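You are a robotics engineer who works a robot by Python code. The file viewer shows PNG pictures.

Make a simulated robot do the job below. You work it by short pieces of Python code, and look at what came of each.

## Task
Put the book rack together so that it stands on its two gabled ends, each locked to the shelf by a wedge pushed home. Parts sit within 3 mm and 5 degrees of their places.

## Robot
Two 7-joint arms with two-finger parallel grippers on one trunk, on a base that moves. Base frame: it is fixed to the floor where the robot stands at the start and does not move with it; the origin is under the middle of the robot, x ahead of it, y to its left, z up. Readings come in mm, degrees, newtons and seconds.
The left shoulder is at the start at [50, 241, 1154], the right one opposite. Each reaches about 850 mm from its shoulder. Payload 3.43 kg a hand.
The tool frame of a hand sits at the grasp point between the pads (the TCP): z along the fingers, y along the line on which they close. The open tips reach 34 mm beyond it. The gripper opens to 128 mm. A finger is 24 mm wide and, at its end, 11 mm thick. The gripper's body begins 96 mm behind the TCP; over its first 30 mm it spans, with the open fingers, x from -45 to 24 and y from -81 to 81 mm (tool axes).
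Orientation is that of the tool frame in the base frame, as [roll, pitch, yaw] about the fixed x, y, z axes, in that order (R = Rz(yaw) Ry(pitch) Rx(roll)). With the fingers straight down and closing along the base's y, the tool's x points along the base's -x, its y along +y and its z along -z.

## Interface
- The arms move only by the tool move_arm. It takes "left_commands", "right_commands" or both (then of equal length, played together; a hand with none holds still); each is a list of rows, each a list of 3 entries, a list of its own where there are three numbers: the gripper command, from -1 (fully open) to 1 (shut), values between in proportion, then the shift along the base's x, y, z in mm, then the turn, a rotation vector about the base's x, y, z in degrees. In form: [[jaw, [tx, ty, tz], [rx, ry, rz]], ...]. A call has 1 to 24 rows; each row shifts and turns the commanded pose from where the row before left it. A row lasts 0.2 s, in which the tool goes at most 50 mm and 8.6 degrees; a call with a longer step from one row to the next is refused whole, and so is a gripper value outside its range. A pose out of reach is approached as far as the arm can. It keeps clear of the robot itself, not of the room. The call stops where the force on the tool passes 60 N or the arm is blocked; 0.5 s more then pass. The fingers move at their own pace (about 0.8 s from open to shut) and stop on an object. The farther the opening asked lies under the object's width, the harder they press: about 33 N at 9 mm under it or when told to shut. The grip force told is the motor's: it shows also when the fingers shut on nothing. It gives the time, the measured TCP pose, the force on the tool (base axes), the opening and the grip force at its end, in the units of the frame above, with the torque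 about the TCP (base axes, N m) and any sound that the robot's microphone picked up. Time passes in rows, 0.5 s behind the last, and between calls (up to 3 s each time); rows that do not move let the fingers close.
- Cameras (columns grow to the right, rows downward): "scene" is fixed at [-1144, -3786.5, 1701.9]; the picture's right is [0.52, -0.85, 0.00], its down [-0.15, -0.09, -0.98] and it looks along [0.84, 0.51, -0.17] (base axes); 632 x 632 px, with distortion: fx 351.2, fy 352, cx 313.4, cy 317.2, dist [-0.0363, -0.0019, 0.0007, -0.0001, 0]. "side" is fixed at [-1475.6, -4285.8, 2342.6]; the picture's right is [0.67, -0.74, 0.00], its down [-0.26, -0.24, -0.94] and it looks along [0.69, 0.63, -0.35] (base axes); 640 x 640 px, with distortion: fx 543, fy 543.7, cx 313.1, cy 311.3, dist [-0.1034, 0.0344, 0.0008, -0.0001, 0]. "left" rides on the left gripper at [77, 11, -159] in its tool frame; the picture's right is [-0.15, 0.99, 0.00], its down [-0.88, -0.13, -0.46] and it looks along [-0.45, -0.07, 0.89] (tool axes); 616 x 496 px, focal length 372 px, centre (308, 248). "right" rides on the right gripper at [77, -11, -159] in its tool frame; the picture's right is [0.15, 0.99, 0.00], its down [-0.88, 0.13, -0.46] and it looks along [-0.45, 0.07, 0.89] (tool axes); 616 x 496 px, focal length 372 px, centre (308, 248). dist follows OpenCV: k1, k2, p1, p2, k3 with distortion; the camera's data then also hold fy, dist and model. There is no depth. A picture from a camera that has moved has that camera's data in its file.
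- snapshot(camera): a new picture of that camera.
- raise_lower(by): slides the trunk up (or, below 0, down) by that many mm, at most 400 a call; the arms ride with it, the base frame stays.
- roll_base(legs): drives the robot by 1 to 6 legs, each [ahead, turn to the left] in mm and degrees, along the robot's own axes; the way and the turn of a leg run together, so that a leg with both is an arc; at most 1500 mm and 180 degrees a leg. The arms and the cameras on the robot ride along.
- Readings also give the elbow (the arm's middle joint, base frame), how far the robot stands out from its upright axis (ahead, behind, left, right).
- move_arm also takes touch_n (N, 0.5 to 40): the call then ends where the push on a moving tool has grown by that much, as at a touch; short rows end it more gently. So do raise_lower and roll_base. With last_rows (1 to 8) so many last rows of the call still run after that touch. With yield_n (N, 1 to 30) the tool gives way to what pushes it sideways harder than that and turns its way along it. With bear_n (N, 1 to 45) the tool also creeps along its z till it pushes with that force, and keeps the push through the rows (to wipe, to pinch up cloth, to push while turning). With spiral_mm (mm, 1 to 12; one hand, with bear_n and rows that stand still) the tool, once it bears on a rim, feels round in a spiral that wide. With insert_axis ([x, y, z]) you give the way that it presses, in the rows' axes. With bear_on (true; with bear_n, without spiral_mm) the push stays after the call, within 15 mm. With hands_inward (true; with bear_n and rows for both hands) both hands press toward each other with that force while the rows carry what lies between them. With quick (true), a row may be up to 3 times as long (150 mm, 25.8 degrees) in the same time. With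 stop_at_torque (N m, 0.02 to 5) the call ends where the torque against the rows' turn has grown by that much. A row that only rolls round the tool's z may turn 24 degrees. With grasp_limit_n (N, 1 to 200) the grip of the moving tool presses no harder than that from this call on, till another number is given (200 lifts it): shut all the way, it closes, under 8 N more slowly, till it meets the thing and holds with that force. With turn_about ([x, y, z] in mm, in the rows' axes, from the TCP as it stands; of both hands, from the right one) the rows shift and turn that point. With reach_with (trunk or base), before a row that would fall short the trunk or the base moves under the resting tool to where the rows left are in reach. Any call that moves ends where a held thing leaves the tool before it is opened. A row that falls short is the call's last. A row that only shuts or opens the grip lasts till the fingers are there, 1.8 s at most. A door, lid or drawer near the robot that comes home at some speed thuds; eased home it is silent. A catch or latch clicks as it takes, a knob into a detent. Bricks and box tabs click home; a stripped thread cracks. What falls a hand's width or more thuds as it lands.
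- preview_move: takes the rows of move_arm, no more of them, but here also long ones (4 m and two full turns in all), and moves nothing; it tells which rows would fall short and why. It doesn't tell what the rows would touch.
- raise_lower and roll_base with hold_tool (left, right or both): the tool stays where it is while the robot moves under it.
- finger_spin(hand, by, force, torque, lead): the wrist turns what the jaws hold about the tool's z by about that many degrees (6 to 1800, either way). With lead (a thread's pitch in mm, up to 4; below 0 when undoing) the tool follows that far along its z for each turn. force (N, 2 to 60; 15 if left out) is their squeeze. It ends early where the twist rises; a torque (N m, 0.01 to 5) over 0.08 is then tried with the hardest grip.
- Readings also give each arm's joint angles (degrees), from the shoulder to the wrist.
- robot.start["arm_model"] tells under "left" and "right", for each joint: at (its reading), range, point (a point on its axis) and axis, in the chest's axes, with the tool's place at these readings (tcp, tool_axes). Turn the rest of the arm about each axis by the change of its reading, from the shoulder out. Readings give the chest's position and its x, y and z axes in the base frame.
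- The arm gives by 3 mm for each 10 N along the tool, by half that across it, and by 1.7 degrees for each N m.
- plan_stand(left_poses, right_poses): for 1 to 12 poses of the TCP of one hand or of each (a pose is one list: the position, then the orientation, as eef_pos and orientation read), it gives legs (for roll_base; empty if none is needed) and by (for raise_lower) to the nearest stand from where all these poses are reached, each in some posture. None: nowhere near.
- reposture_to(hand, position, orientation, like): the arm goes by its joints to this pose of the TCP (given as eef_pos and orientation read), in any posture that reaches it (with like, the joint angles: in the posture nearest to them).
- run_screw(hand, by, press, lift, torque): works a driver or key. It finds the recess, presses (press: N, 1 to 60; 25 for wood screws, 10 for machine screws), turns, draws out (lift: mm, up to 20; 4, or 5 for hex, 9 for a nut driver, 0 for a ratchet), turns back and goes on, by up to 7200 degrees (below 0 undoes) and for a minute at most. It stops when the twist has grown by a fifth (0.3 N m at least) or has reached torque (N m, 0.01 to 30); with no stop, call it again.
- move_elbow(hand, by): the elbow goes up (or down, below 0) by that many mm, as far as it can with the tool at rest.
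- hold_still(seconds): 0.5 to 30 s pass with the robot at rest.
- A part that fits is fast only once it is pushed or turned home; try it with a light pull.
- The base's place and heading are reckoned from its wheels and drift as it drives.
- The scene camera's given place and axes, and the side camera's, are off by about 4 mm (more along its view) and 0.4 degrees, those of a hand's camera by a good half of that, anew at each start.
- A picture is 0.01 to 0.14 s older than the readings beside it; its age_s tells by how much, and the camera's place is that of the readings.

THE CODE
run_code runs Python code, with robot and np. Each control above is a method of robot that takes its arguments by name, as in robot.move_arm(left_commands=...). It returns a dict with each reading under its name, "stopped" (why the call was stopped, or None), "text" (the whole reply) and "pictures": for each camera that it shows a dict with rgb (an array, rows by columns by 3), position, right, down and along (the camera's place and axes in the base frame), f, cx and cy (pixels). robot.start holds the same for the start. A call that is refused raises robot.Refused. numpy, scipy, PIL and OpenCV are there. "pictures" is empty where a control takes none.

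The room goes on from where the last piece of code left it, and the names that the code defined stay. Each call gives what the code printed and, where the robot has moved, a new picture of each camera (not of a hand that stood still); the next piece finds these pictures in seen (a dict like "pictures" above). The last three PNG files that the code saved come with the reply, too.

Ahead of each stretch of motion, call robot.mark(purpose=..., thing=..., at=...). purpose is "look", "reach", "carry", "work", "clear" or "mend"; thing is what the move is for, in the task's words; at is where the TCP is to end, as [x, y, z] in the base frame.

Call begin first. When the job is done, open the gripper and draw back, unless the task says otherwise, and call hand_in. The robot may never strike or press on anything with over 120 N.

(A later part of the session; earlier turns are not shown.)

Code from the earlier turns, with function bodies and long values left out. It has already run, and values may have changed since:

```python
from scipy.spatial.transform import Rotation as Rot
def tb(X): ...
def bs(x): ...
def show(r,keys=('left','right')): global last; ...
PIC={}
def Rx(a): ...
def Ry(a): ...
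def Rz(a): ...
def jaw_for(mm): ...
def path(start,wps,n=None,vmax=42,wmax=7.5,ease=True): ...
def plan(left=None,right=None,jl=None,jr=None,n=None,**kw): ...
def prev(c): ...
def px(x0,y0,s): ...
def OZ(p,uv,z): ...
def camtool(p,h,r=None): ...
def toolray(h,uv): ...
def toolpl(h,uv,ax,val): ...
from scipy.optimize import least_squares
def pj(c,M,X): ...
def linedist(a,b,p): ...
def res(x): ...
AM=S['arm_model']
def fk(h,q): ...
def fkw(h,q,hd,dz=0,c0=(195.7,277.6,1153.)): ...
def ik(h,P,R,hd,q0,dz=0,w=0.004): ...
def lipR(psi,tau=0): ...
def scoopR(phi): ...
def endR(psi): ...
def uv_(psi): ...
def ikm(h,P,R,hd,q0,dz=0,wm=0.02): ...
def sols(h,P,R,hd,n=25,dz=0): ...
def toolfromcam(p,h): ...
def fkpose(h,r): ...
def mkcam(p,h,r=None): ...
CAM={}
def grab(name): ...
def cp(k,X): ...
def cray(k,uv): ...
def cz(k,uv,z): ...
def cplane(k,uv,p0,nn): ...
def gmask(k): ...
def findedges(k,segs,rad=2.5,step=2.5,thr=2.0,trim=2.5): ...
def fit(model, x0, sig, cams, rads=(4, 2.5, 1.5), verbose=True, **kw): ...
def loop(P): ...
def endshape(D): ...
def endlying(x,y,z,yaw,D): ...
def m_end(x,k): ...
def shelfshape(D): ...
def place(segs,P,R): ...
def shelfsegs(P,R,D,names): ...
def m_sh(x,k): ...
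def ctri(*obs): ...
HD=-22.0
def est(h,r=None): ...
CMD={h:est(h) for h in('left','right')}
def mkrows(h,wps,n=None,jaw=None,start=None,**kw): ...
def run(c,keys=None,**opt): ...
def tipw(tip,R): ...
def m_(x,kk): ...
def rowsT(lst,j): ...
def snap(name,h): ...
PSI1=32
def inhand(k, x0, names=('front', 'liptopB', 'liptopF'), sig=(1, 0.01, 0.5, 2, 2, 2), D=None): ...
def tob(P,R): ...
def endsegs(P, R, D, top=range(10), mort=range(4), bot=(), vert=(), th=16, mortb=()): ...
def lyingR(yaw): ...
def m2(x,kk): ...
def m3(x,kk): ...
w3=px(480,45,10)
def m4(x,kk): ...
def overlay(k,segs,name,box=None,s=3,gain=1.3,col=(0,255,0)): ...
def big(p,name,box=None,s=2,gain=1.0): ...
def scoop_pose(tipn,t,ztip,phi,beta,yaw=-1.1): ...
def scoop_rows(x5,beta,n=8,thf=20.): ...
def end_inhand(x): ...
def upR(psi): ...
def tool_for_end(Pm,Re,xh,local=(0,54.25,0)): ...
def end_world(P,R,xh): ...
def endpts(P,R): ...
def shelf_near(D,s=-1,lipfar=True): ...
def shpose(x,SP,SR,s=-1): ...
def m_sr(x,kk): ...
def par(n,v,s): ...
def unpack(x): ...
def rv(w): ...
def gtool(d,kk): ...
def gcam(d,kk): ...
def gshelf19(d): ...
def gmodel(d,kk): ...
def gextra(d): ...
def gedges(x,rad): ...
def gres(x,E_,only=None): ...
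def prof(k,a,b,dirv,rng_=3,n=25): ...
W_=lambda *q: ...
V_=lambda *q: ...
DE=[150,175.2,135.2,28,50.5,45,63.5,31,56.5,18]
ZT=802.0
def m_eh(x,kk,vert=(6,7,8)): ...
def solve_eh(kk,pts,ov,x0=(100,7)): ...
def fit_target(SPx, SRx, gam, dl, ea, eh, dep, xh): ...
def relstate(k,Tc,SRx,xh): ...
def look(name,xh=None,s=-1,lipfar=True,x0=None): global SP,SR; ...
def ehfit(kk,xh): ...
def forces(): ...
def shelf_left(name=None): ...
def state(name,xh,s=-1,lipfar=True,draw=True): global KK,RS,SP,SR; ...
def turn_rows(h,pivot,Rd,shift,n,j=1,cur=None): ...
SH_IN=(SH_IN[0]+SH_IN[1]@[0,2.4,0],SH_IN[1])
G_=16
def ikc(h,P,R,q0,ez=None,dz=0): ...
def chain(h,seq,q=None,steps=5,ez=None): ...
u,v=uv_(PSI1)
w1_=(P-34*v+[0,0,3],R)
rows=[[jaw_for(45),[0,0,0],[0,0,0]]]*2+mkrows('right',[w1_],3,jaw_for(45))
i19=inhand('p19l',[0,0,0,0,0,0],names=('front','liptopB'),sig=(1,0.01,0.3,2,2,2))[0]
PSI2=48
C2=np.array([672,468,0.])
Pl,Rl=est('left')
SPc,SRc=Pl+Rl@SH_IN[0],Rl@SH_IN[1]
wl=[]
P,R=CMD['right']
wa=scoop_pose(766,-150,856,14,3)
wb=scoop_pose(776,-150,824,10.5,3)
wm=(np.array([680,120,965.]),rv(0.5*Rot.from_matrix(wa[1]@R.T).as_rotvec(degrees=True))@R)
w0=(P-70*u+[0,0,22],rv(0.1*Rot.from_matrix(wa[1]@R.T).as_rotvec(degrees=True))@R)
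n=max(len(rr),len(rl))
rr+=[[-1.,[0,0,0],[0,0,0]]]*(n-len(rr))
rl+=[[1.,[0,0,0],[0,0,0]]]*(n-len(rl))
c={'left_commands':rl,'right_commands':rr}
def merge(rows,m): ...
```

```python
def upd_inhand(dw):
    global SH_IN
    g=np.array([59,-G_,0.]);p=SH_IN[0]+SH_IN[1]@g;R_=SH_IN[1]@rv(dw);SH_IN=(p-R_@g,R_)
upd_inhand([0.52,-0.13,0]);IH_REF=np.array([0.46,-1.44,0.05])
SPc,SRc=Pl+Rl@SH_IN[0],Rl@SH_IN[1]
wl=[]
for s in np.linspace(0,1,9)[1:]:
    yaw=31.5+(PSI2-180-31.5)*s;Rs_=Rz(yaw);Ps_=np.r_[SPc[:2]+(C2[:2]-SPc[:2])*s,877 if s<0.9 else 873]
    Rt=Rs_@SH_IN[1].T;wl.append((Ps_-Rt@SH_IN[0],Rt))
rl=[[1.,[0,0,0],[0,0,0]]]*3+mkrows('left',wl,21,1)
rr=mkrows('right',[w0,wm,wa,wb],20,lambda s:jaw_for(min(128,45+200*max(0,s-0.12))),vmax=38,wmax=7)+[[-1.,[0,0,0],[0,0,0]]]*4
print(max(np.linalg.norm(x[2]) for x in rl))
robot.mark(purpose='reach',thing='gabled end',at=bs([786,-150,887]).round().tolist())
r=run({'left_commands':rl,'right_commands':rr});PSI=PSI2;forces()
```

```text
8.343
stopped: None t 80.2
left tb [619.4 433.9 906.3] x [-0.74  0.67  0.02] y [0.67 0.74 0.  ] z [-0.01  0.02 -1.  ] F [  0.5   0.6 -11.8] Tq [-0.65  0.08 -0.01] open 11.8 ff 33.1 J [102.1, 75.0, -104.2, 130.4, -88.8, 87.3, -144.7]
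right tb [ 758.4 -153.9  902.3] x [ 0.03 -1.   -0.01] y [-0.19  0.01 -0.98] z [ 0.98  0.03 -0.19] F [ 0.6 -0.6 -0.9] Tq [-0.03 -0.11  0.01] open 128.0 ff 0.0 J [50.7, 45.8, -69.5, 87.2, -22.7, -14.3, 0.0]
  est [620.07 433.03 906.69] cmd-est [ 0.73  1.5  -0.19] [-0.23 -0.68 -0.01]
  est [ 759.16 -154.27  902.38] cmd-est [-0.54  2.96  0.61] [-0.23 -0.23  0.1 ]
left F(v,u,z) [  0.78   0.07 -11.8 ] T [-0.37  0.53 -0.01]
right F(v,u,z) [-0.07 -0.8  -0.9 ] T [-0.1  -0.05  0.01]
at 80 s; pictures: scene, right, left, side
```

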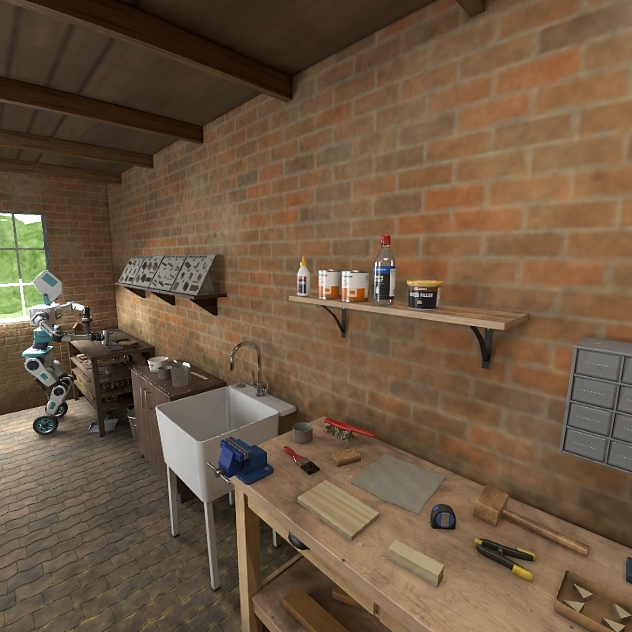

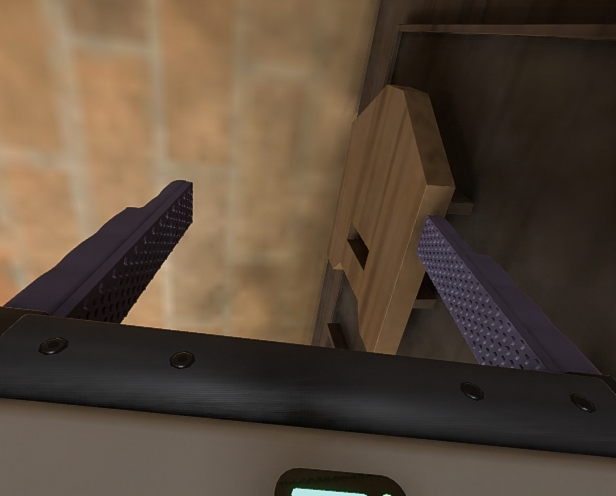

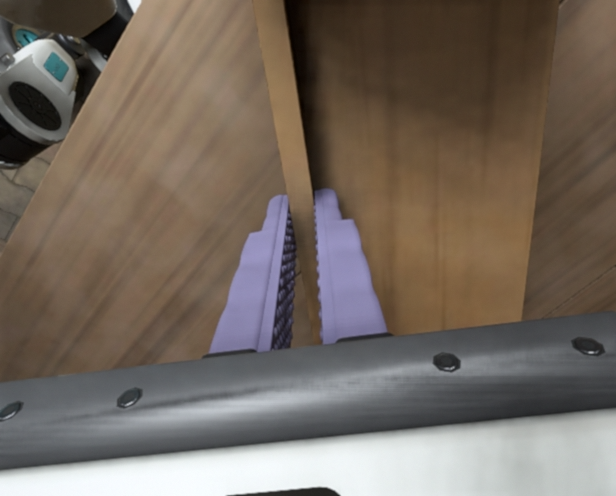

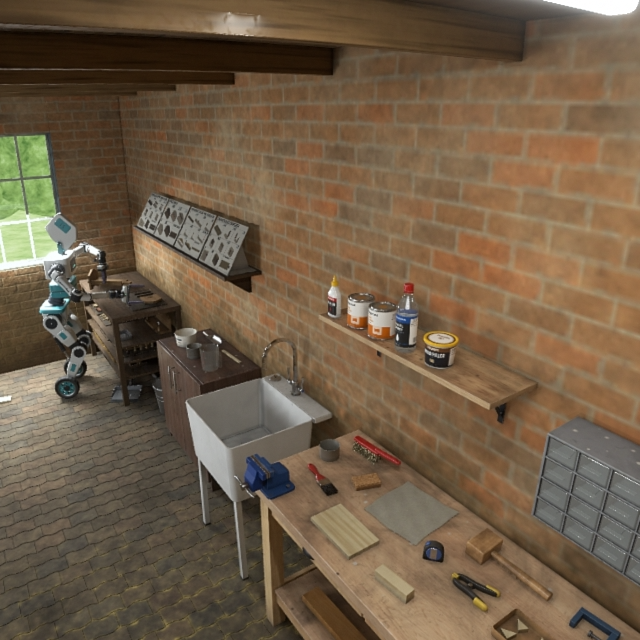

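```python
grab('p28');k=CAM['p28r']
def m4(x,kk):
    e1=(np.array([x[1],x[2],x[0]]),lyingR(x[3]))
    return endsegs(*e1,DE,top=(3,4,9,8,7,6),bot=(5,6),vert=(6,),th=x[4])
x6=fit(m4,[839.9,863,-47,-1.1,17.9],[1,3,3,0.5,0.05],['p28r'],rads=(5,3,2,1.5));print(x6)
overlay(k,m4(x6,0),'a.png',(300,60,520,380),4,2)
e1P=np.array([x6[1],x6[2],x6[0]]);e1R=lyingR(x6[3]);nn=e1R[:,0];p0=e1P+75*nn
for q in[(473,204),(470,214),(436,299),(433,308)]: X=cplane(k,q,p0,nn);print(X,e1R.T@(X-e1P))
P,R=k['P'],k['R'];print('finger tip corners',P+R@[12,64,31.5],P+R@[-12,64,31.5])
print('w2',[cz(CAM['p3r'],w3(*q),818.5) for q in[(232,272),(172,505),(1105,370),(1172,238)]])
print(inhand('p28l',[0,0,0,0,0,0],names=('front','liptopB'),sig=(1,0.01,0.3,2,2,2))[0])
```

```text
n 268 rms 0.36
[835.3  863.61 -46.01  -1.18  17.87]
[ 786.02 -170.38  802.53] [ 75.   125.94 -32.77]
[ 786.15 -163.97  801.92] [ 75.   119.53 -33.38]
[ 787.47 -100.47  802.33] [ 75.    56.02 -32.97]
[787.63 -92.68 801.92] [ 75.    48.23 -33.38]
finger tip corners [ 778.28 -164.59  834.36] [ 777.54 -140.6   834.68]
w2 [array([ 662.92, -129.42,  818.5 ]), array([ 682.63, -135.05,  818.5 ]), array([698.93, -64.83, 818.5 ]), array([688.55, -61.24, 818.5 ])]
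n 176 rms 0.31
[ 0.29  0.   -0.02  1.45 -1.57 -0.1 ]
at 80 s; pictures: a.png
```

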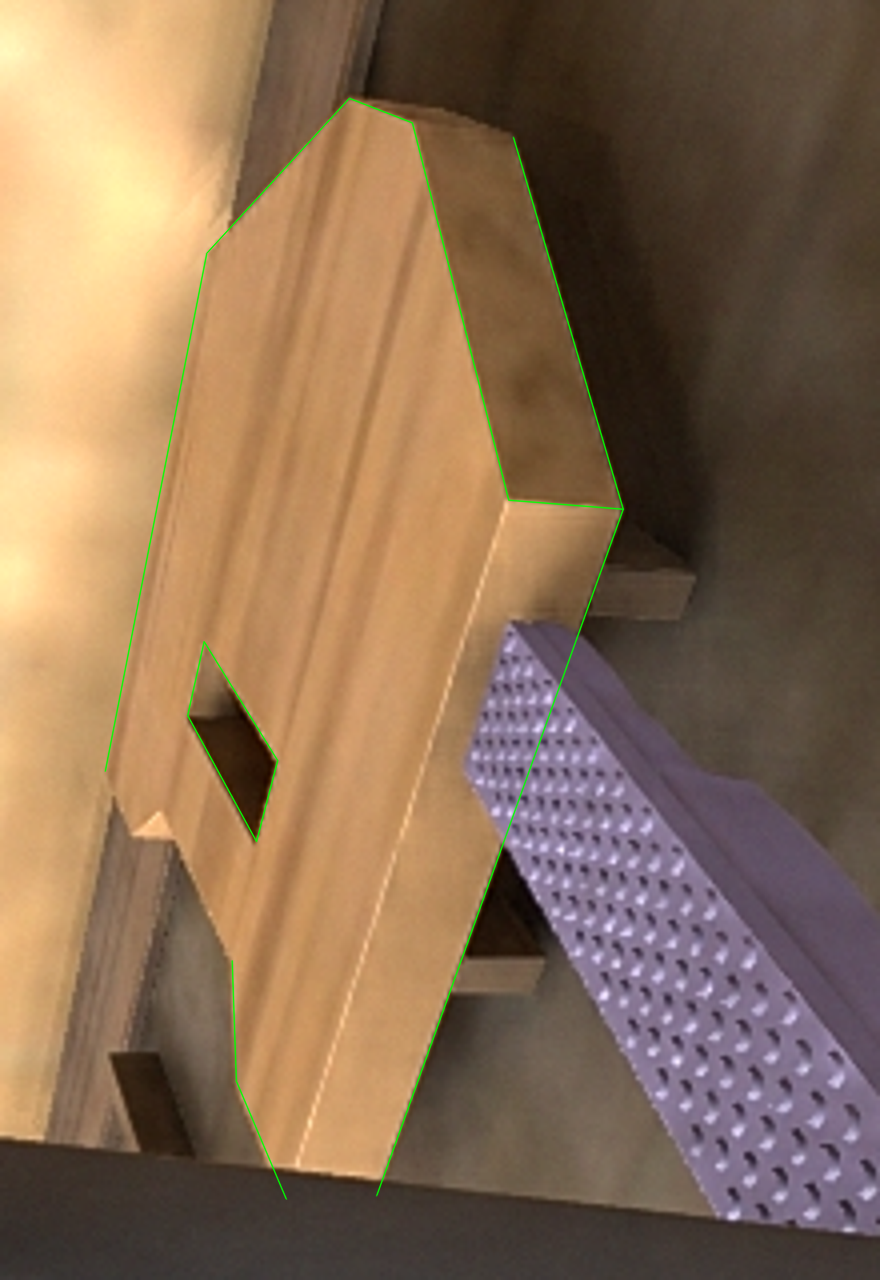

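```python
print(last['chest position'],last['chest axes'],PIC['p28r']['age_s'])
r=robot.hold_still(seconds=0.6);show(r);print(r['chest position'],r['chest axes'],fkpose('right',r)[0],fkpose('left',r)[0])
k=snap('p29','right');kl=snap('p29','left');print(toolfromcam(PIC['p29r'],'right')[0],toolfromcam(PIC['p28r'],'right')[0])
x6=fit(m4,x6,[3,3,3,0.5,0.05],['p29r'],rads=(5,3,2,1.5));print(x6)
x,_,sg=inhand('p29l',[0.2,0,0,0.5,-1.4,0],names=('front','liptopB'),sig=(1,0.01,0.3,2,2,2));print(x)
overlay(kl,sg,'a.png',(150,0,600,360),3);overlay(k,m4(x6,0),'b.png',(300,0,616,380),3,2)
```

```text
[257.8, 221.8, 1147.9] [[0.8095, -0.5872, -0.001], [0.5872, 0.8095, -0.0007], [0.0012, -0.0001, 1.0]] 0.053
stopped: None t 81.0
left tb [620.8 434.1 907. ] x [-0.74  0.67  0.02] y [0.67 0.74 0.01] z [-0.01  0.02 -1.  ] F [ 0.5  0.2 -9.2] Tq [-0.55  0.08 -0.05] open 11.8 ff 32.7 J [101.5, 74.8, -104.6, 130.4, -89.8, 86.6, -144.5]
right tb [ 758.  -154.1  903.4] x [ 0.03 -1.   -0.01] y [-0.18  0.01 -0.98] z [ 0.98  0.03 -0.18] F [0.8 0.2 1. ] Tq [0.01 0.01 0.  ] open 128.0 ff 0.0 J [49.6, 45.4, -68.5, 86.7, -23.8, -13.9, 0.3]
[255.9, 223.3, 1151.6] [[0.8094, -0.5872, -0.0004], [0.5872, 0.8094, -0.0006], [0.0007, 0.0002, 1.0]] [ 757.49 -153.98  902.25] [619.48 432.44 906.24]
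[ 758.57 -153.5   903.87] [ 758.2  -153.74  904.97]
n 268 rms 0.22
[839.42 863.21 -46.81  -1.11  17.84]
n 233 rms 0.3
[ 0.32  0.   -0.    1.56 -1.58 -0.13]
at 81 s; pictures: scene, side, a.png, b.png
```

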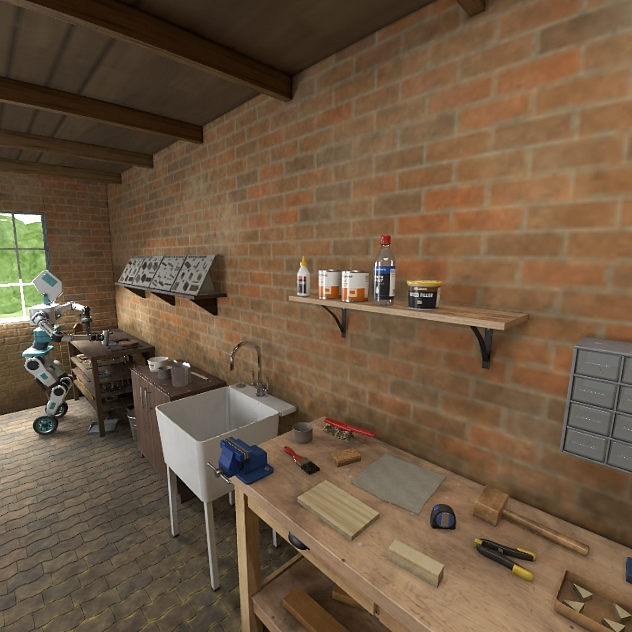

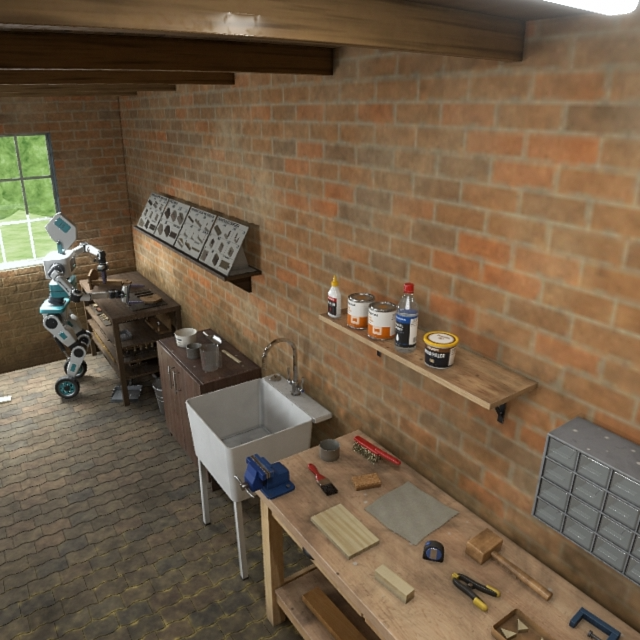

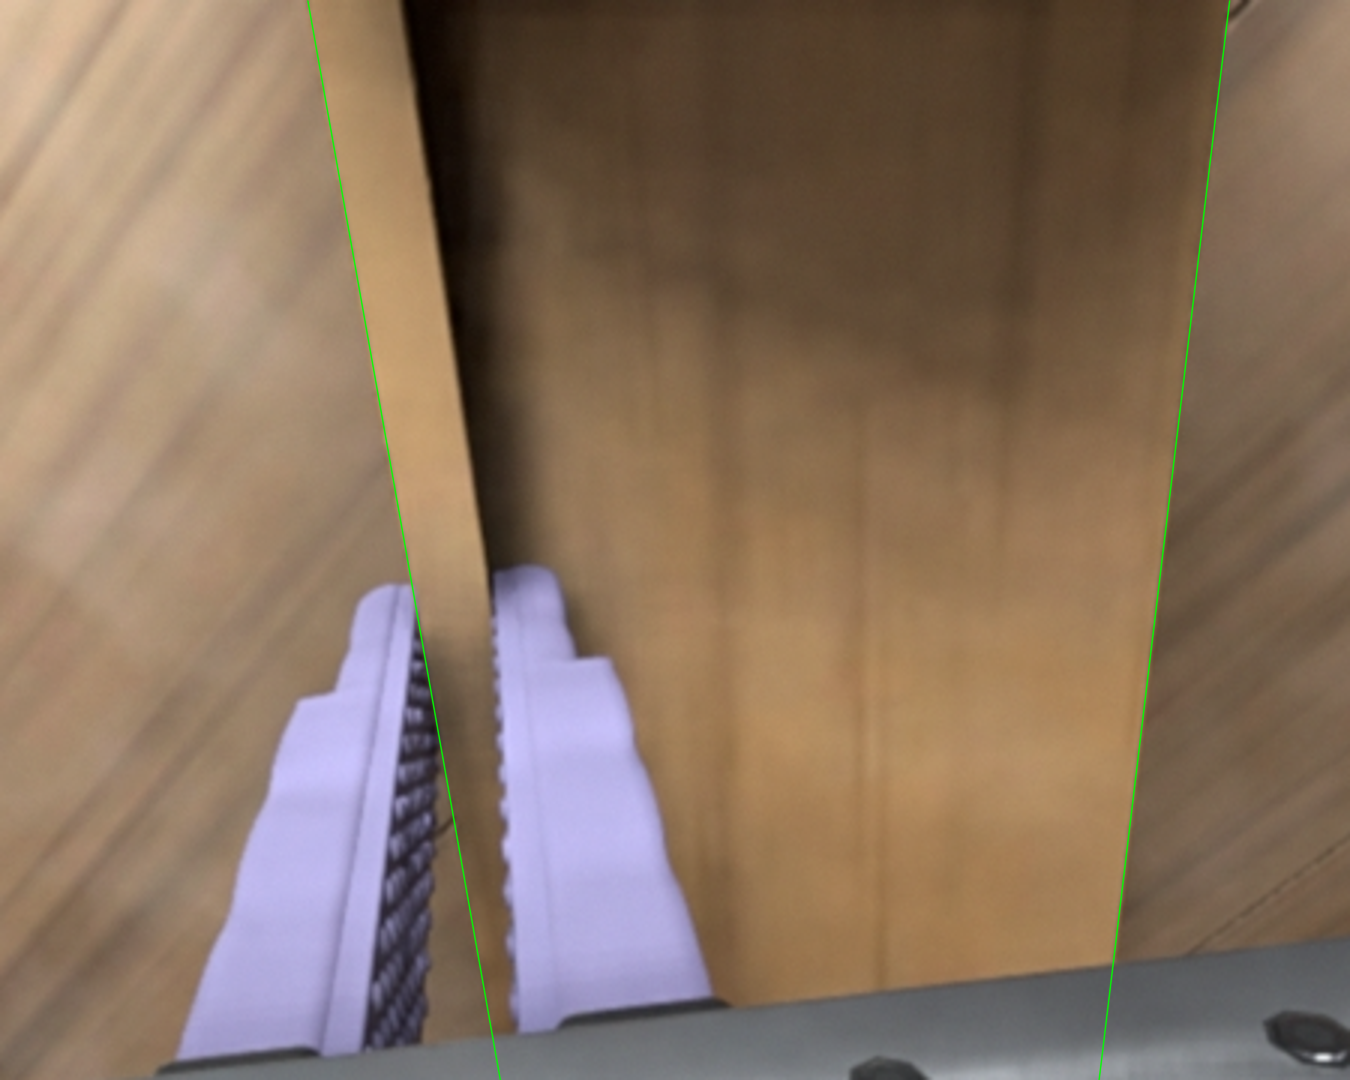

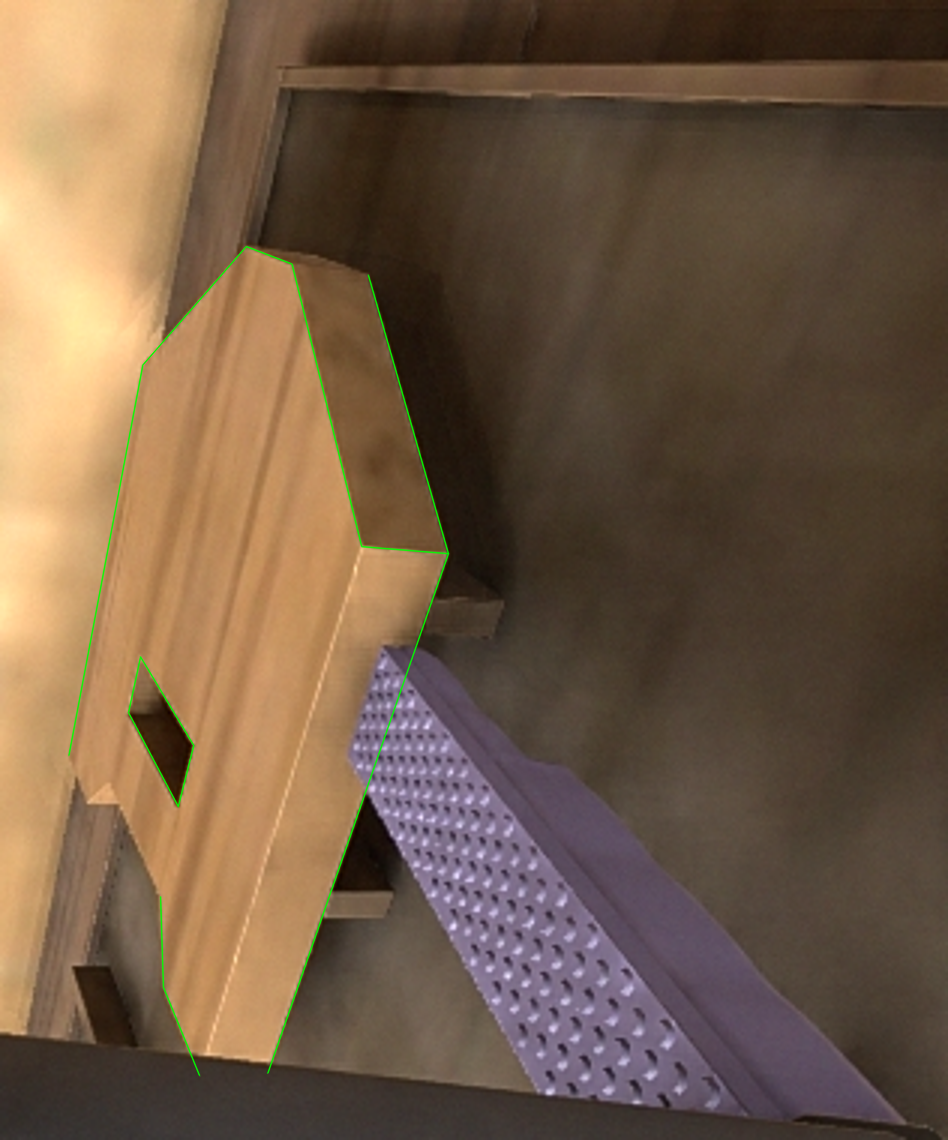

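```python
CMD['right']=(k['P'],k['R'])
wa=scoop_pose(777,-148.8,821,10.0,3);wb=scoop_pose(777,-148.8,812.5,10.0,3)
c={'right_commands':mkrows('right',[wa],1,ease=False)+mkrows('right',[wb],2,start=wa,ease=False)+rowsT([[0,0,-1.2]]*10,-1)}
r=run(c,touch_n=3)
k=snap('p30','right');P,R=k['P'],k['R'];print('tip',P+R@[0,74.5,31.5],P+R@[12,64,31.5])
x7=fit(m4,x6,[3,3,3,0.5,0.05],['p30r'],rads=(5,3,2,1.5));print(x7)
```

```text
stopped: stopped in row 11 (right hand): the force on the tool changed by as much as was asked; the commanded pose now lies on the row's line, as far along as the tool got t 83.8
right tb [ 758.4 -148.9  885.3] x [ 0.03 -1.   -0.01] y [-0.17  0.01 -0.98] z [ 0.98  0.03 -0.17] F [-1.9 -1.6  1.8] Tq [-0.09 -0.01  0.02] open 127.7 ff 0.1 J [44.6, 42.6, -63.5, 84.5, -29.1, -12.5, 0.7]
  est [ 758.6  -149.13  885.52] cmd-est [0. 0. 0.] [0. 0. 0.]
["stopped in row 11 (right hand): the force on the tool changed by as much as was asked; the commanded pose now lies on the row's line, as far along as the tool got"]
tip [ 777.02 -147.45  807.34] [ 779.19 -159.5   817.56]
n 293 rms 0.17
[839.7  862.79 -47.14  -1.14  17.82]
at 84 s; pictures: scene, right, side
```

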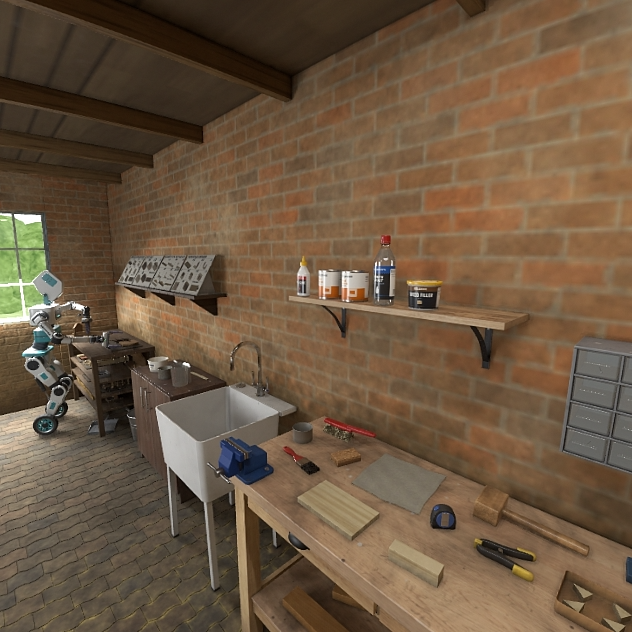

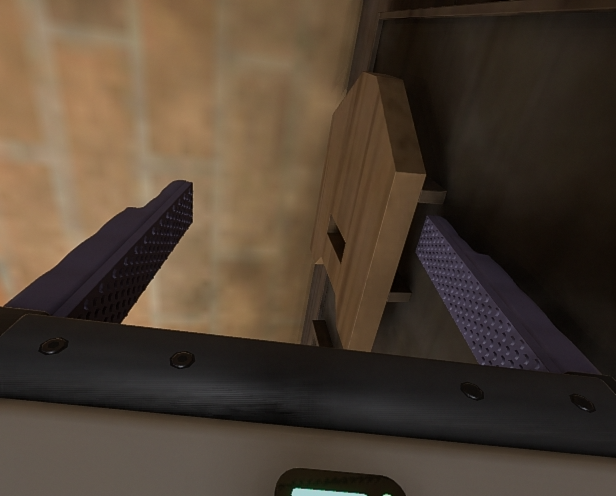

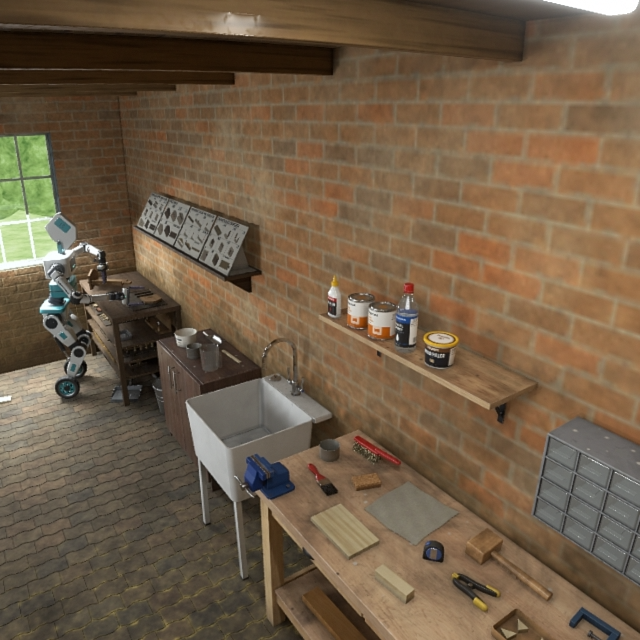

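```python
d_=Rz(1.9)@[1,0,0]
rows=rowsT([np.array([0.5,-0.8,1.5]),d_*2,d_*4,d_*5.5,d_*5.5,d_*4.5,d_*3],-1)
r=run({'right_commands':rows},touch_n=6)
k=snap('p31','right');P,R=k['P'],k['R'];print('tip',P+R@[0,74.5,31.5],P+R@[12,64,31.5])
x8=fit(m4,x6,[3,3,3,0.5,0.05],['p31r'],rads=(5,3,2,1.5));print(x8)
```

```text
stopped: None t 86.1
right tb [ 783.6 -148.5  887.2] x [ 0.03 -1.   -0.01] y [-0.17  0.01 -0.98] z [ 0.98  0.03 -0.17] F [-1.4 -0.  -1.8] Tq [-0.04  0.06  0.01] open 128.1 ff 0.0 J [47.8, 38.8, -64.8, 78.5, -28.1, -10.7, 0.2]
  est [ 783.52 -149.18  886.76] cmd-est [0.07 0.07 0.25] [-0.1  -0.11 -0.02]
tip [ 801.75 -147.6   808.39] [ 803.94 -159.66  818.58]
n 287 rms 0.23
[839.33 862.98 -47.27  -0.81  17.82]
at 86 s; pictures: scene, right, side
```

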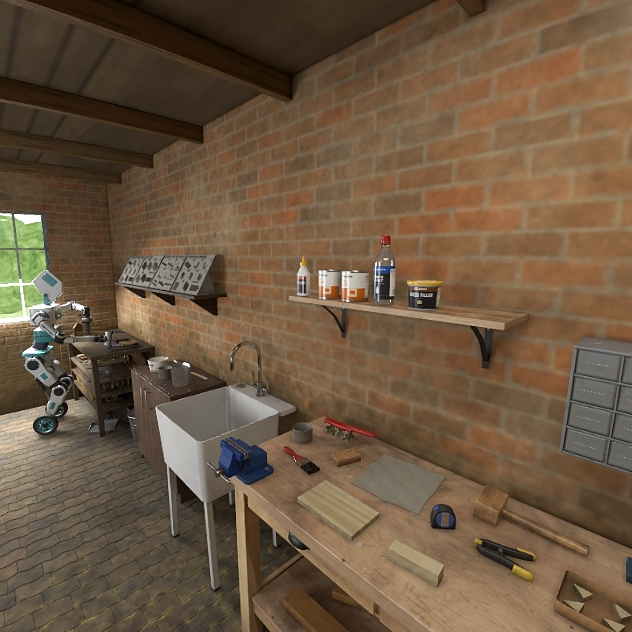

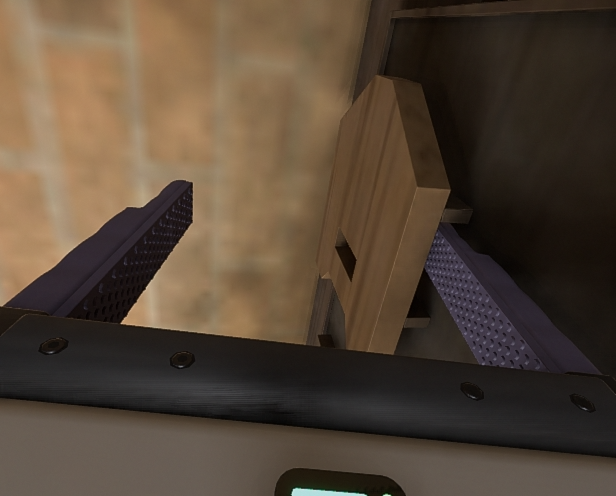

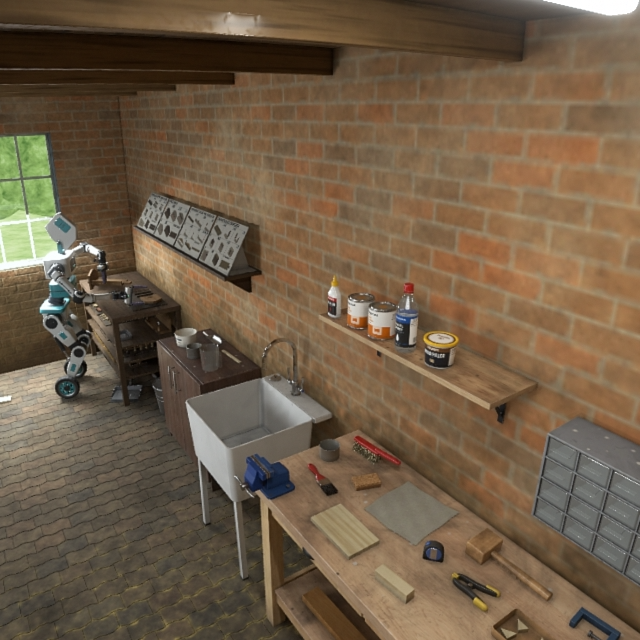

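```python
rows=scoop_rows([839.5,863,-47.2,-0.9],3)
r=run({'right_commands':rows})
k=snap('p32','right')
for ov in(12,14,16,18): print(fit(m_eh,[101.3-0.2*(ov-14),ov,3.0-0.18*(ov-14),0,0,0],[3,0.01,3,1,1,1],['p32r'],rads=(2,1.2,1.0)))
xh=fit(m_eh,[101,15,2.8,0,0,0],[3,0.01,3,1,1,1],['p32r'],rads=(2,1.2,1.0))
overlay(k,m_eh(xh,'p32r'),'a.png',(280,40,370,220),7,2.0)
```

```text
overlap 17.254155917200347 phi0 9.91369360101132 [array([ 783.8, -149.1,  886.9]), array([ 784.3, -149.1,  886.6]), array([ 784.8, -149. ,  886.4]), array([ 785.2, -149. ,  886.2])] [ 785.34 -149.    886.15]
stopped: None t 89.0
right tb [ 785.9 -150.7  887.4] x [ 0.03 -1.   -0.02] y [-0.34  0.01 -0.94] z [ 0.94  0.03 -0.34] F [-0.3  0.1  0.6] Tq [ 0.02  0.1  -0.04] open 17.5 ff 32.4 J [69.4, 41.9, -92.1, 80.2, -2.9, -15.3, -3.6]
  est [ 785.82 -150.59  887.07] cmd-est [-0.48  1.58 -0.92] [-0.03 -0.11 -0.23]
n 116 rms 0.16
[102.08  12.     3.9    0.12   0.06  -0.38]
n 115 rms 0.16
[101.65  14.     3.42  -0.13  -0.    -0.41]
n 125 rms 0.18
[101.43  16.     2.02  -0.38  -0.17  -0.55]
n 131 rms 0.26
[100.98  18.     1.72  -0.64  -0.18  -0.63]
n 115 rms 0.16
at 89 s; pictures: scene, right, side, a.png
```

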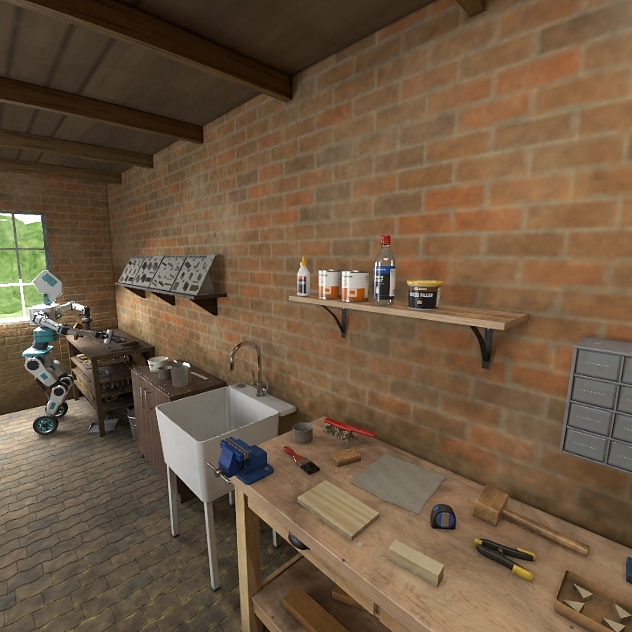

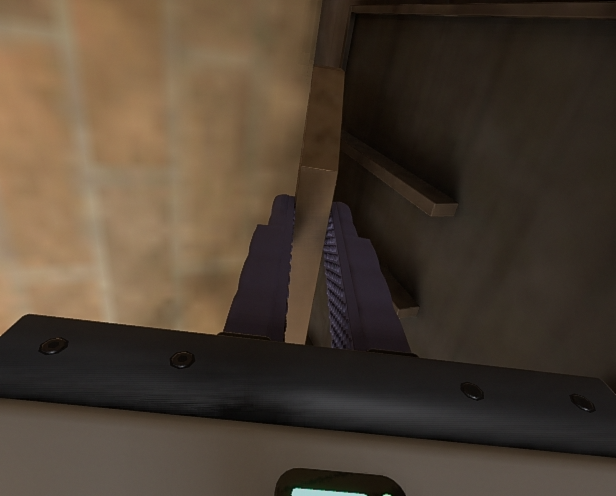

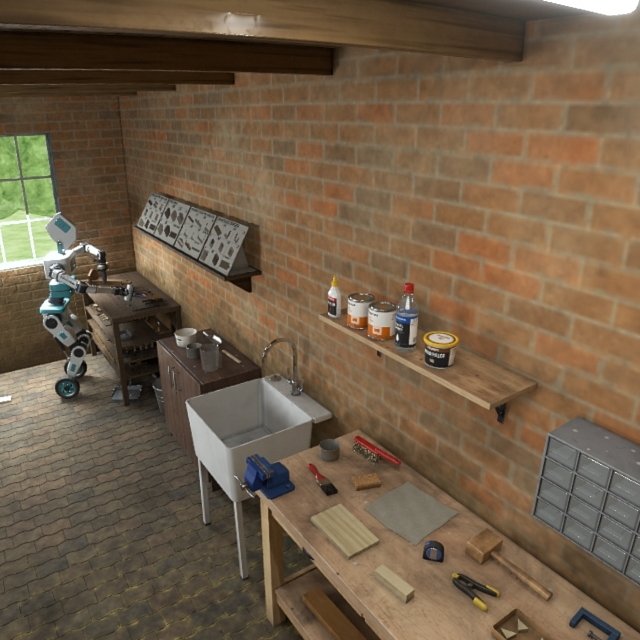

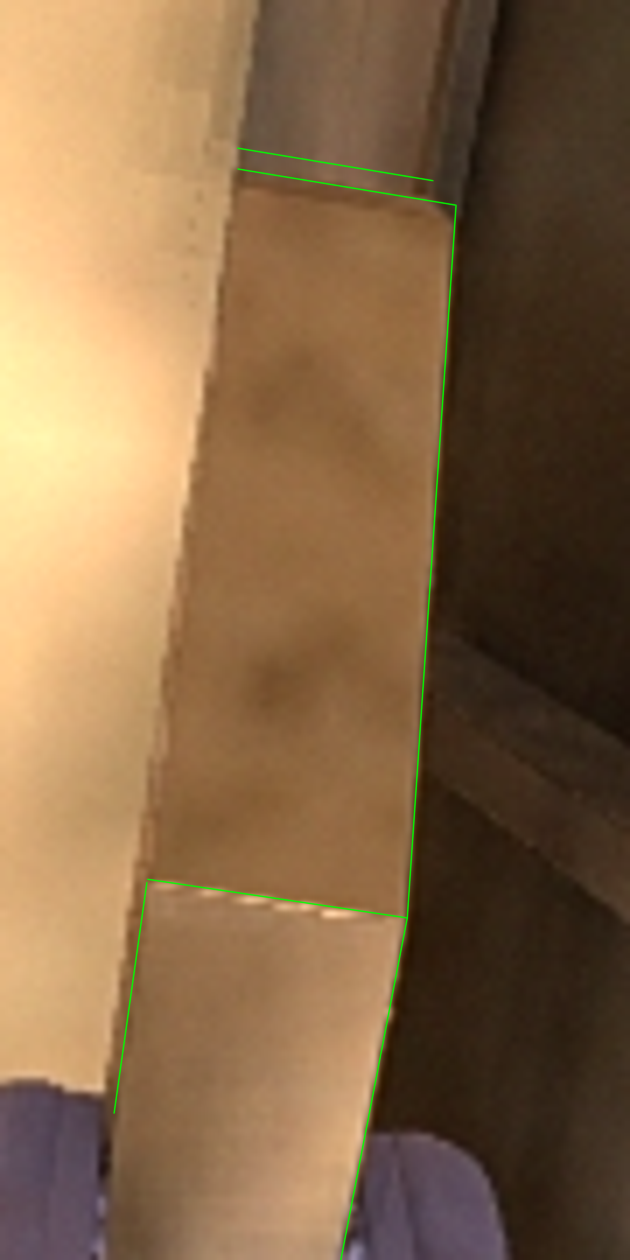

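```python
g8=px(280,40,7)
big(k,'a.png',(305,55,355,85),20,2.2)
for ov in(12,14,16): print(ov,solve_eh('p32r',[g8(277,900),g8(345,205),g8(336,191)],ov))
y=solve_eh('p32r',[g8(277,900),g8(345,205),g8(336,191)],12.3)[0]
xh2=fit(m_eh,[y[0],12.3,y[1],0,0,0],[3,0.01,0.3,1,1,1],['p32r'],rads=(1.0,1.0));print(xh2)
overlay(k,m_eh(xh2,'p32r'),'b.png',(305,55,355,85),20,2.2)
```

```text
12 (array([102.35,   2.56]), array([ 0.14, -0.48,  0.37]))
14 (array([101.92,   2.23]), array([ 0.09, -0.32,  0.25]))
16 (array([101.49,   1.9 ]), array([ 0.05, -0.16,  0.13]))
n 127 rms 0.15
[102.22  12.3    2.64   0.08  -0.09  -0.49]
at 89 s; pictures: a.png, b.png
```

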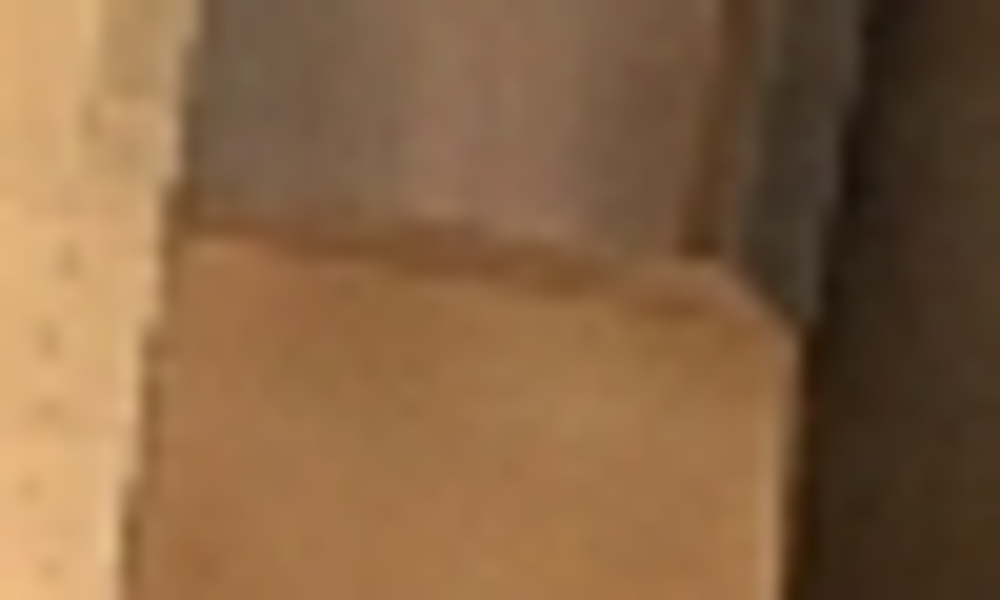

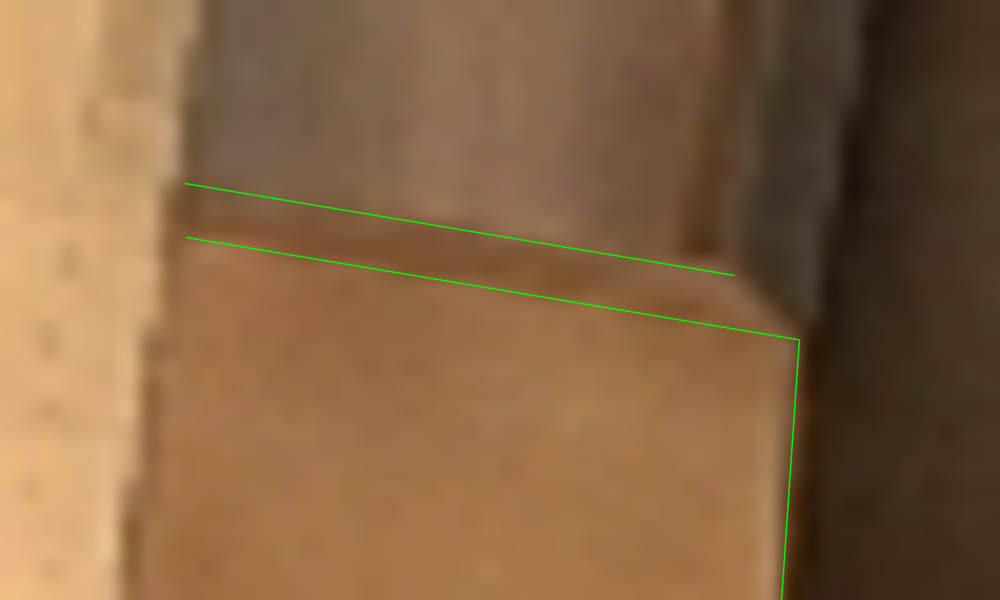

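```python
kl=snap('p32','left')
x,_,sg=inhand('p32l',[0.2,0,0,1.5,-1.5,0],names=('front','liptopB'),sig=(1,0.01,0.3,2,2,2));print(x,last['t'],tb(last['left_force']),tb(last['left_wrist_torque']))
Pl,Rl=kl['P'],kl['R'];keepIN=SH_IN;upd_inhand(x[3:]-IH_REF);SPc,SRc=Pl+Rl@SH_IN[0],Rl@SH_IN[1];SH_IN=keepIN
print(SPc,Rot.from_matrix(SRc).as_euler('xyz',degrees=True),'feet of first end',[(SPc+SRc@[a,-159,-63.8])[2]-ZT for a in(-75,75)])
```

```text
n 234 rms 0.32
[ 0.33  0.   -0.    1.62 -1.58 -0.14] 89.0 [ 0.54  0.34 -9.4 ] [-0.56  0.11  0.04]
[671.41 465.72 874.66] [   0.72   -0.1  -132.24] feet of first end [np.float64(6.739946397658741), np.float64(7.0027135924102595)]
at 89 s; pictures: none, as the robot has not moved
```

```python
upd_inhand(x[3:]-IH_REF);IH_REF=x[3:].copy()
XH2=np.array([102.25,12.3,3.0,0.05,0,0.2])
CMD['left']=(Pl,Rl);CMD['right']=(k['P'],k['R'])
SPn,SRn=np.array([671.5,465.7,873.5]),Rz(PSI2-180)
Rt=SRn@SH_IN[1].T;wl=(SPn-Rt@SH_IN[0],Rt)
Sx=SRn@Rz(180);Tc=SPn+Sx@[25,-209.8,-0.3];u,v=uv_(PSI2);print(Tc)
wend=fit_target(Tc,Sx,5.5,11,5.8,2.5,-12,XH2)
P,R=CMD['right']
wp1=(P+[-12,0,48],Rx(-8)@Ry(-8)@R)
dw=Rot.from_matrix(wend[1]@wp1[1].T).as_rotvec(degrees=True)
wp2=(np.array([770,40,965.]),rv(0.62*dw)@wp1[1])
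wp3=(wend[0]+[6,-55,32],rv(0.95*dw)@wp1[1])
Ps,Rs,_,_=path(CMD['right'],[wp1,wp2,wp3,wend],vmax=36,wmax=7.5)
for p,Rr in zip(Ps,Rs):
    E_=endpts(*end_world(p,Rr,XH2));L_=(E_-SPn)@Sx;i=E_[:,2].argmin();print(p.round(),'low',E_[i].round(),'max l',L_[:,1].max().round(),'max n',E_[:,0].max().round())
c=plan(right=[wp1,wp2,wp3,wend],jr=1,vmax=36,wmax=7.5);n=len(c['right_commands'])
c['left_commands']=mkrows('left',[wl],4,1)+[[1.,[0,0,0],[0,0,0]]]*(n-4);print(n);prev(c)
```

```text
[844.14 343.9  873.2 ]
[ 786. -151.  888.] low [ 941. -185.  822.] max l -441.0 max n 950.0
[ 782. -151.  902.] low [943. -52. 838.] max l -439.0 max n 948.0
[ 776. -151.  928.] low [940. -56. 870.] max l -436.0 max n 944.0
[ 774. -135.  938.] low [937. -38. 881.] max l -423.0 max n 943.0
[ 773. -115.  941.] low [934. -13. 884.] max l -406.0 max n 944.0
[773. -94. 944.] low [931.  11. 887.] max l -390.0 max n 944.0
[772. -74. 948.] low [779.  14. 889.] max l -375.0 max n 944.0
[772. -53. 951.] low [777.  28. 884.] max l -362.0 max n 943.0
[771. -33. 954.] low [776.  42. 880.] max l -350.0 max n 941.0
[771. -12. 957.] low [776.  56. 876.] max l -340.0 max n 937.0
[771.   8. 960.] low [776.  68. 873.] max l -330.0 max n 932.0
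[770.  29. 963.] low [778.  80. 872.] max l -322.0 max n 926.0
[772.  54. 964.] low [782.  97. 868.] max l -313.0 max n 922.0
[777.  84. 961.] low [790. 118. 862.] max l -304.0 max n 919.0
[781. 115. 958.] low [799. 140. 857.] max l -295.0 max n 915.0
[786. 145. 955.] low [808. 162. 853.] max l -287.0 max n 913.0
[790. 175. 952.] low [804. 195. 850.] max l -268.0 max n 916.0
[791. 206. 942.] low [808. 219. 839.] max l -238.0 max n 915.0
[788. 231. 927.] low [807. 242. 824.] max l -213.0 max n 912.0
[787. 245. 919.] low [896. 375. 816.] max l -200.0 max n 910.0
19
every row is in reach
at 89 s; pictures: scene, side
```

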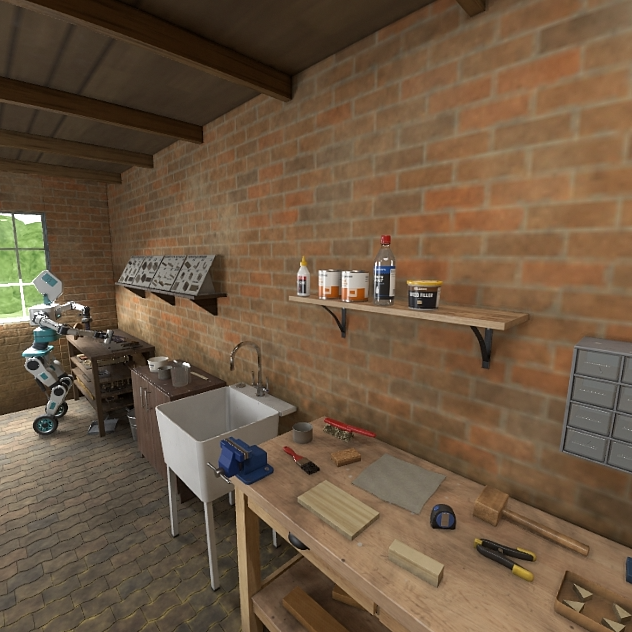

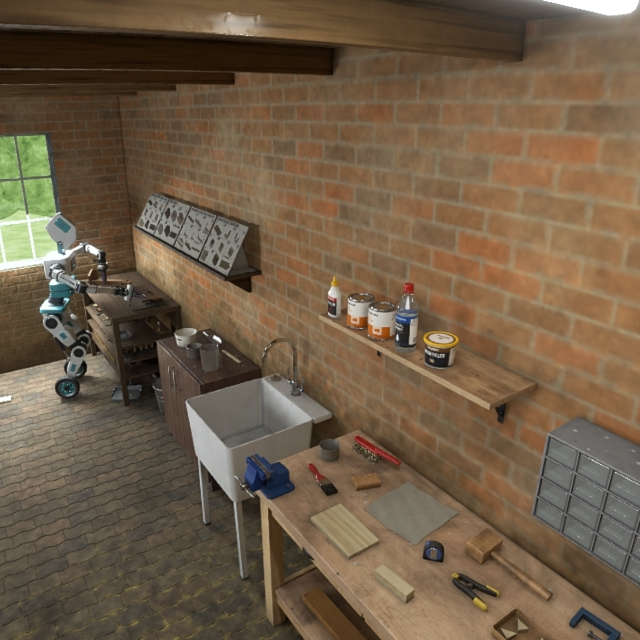

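```python
robot.mark(purpose='carry',thing='gabled end',at=bs(wend[0]+15*u).round().tolist())
for kk in c: c[kk]+=[[1.,[0,0,0],[0,0,0]]]*2
r=run(c);forces();print(r['chest position'])
state('p33',XH2,s=1,lipfar=False)
print(ehfit('p33r',XH2),inhand('p33l',[0.2,0,0,1.5,-1.5,0],names=('front','liptopB'),sig=(1,0.01,0.3,2,2,2))[0])
```

```text
stopped: None t 93.8
right tb [785.7 248.1 918.2] x [-0.12  0.15  0.98] y [ 0.79 -0.59  0.19] z [ 0.6   0.8  -0.05] F [ 0.2  0.4 -2.7] Tq [-0.18  0.13  0.  ] open 17.5 ff 32.8 J [38.7, -3.4, -41.2, 62.7, -78.9, 38.1, -89.1]
left tb [619.7 433.1 905.8] x [-0.74  0.67  0.03] y [0.67 0.74 0.01] z [-0.01  0.03 -1.  ] F [-0.2  0.4 -8.6] Tq [-0.57  0.1   0.01] open 11.8 ff 32.8 J [101.3, 74.1, -104.6, 130.0, -89.8, 86.8, -144.2]
  est [785.37 248.54 917.8 ] cmd-est [ 1.19 -3.38  0.87] [-0.08 -0.03 -0.1 ]
  est [619.69 433.09 906.4 ] cmd-est [ 1.06 -1.37  0.58] [0.18 0.18 0.2 ]
left F(v,u,z) [ 0.14  0.39 -8.6 ] T [-0.31  0.49  0.01]
right F(v,u,z) [ 0.42  0.08 -2.7 ] T [-0.02  0.22  0.  ]
[255.8, 225.2, 1153.3]
n 338 rms 0.31
shelf shift [-0.51 -0.96 -1.34  0.04  0.37 -0.11]
{'ea': 8.37, 'eh': 2.27, 'dep': -10.79, 'gam': 5.93, 'dl': 10.6, 'roll': 0.26, 'feet': 12.6}
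by readings {'ea': 8.86, 'eh': 1.29, 'dep': -9.72, 'gam': 5.75, 'dl': 10.67, 'roll': -0.11, 'feet': 12.6}
n 233 rms 0.31
[102.75  12.3    2.79   0.22  -0.01  -0.26] [ 0.33  0.   -0.    1.63 -1.58 -0.13]
at 94 s; pictures: scene, right, side, a.png
```

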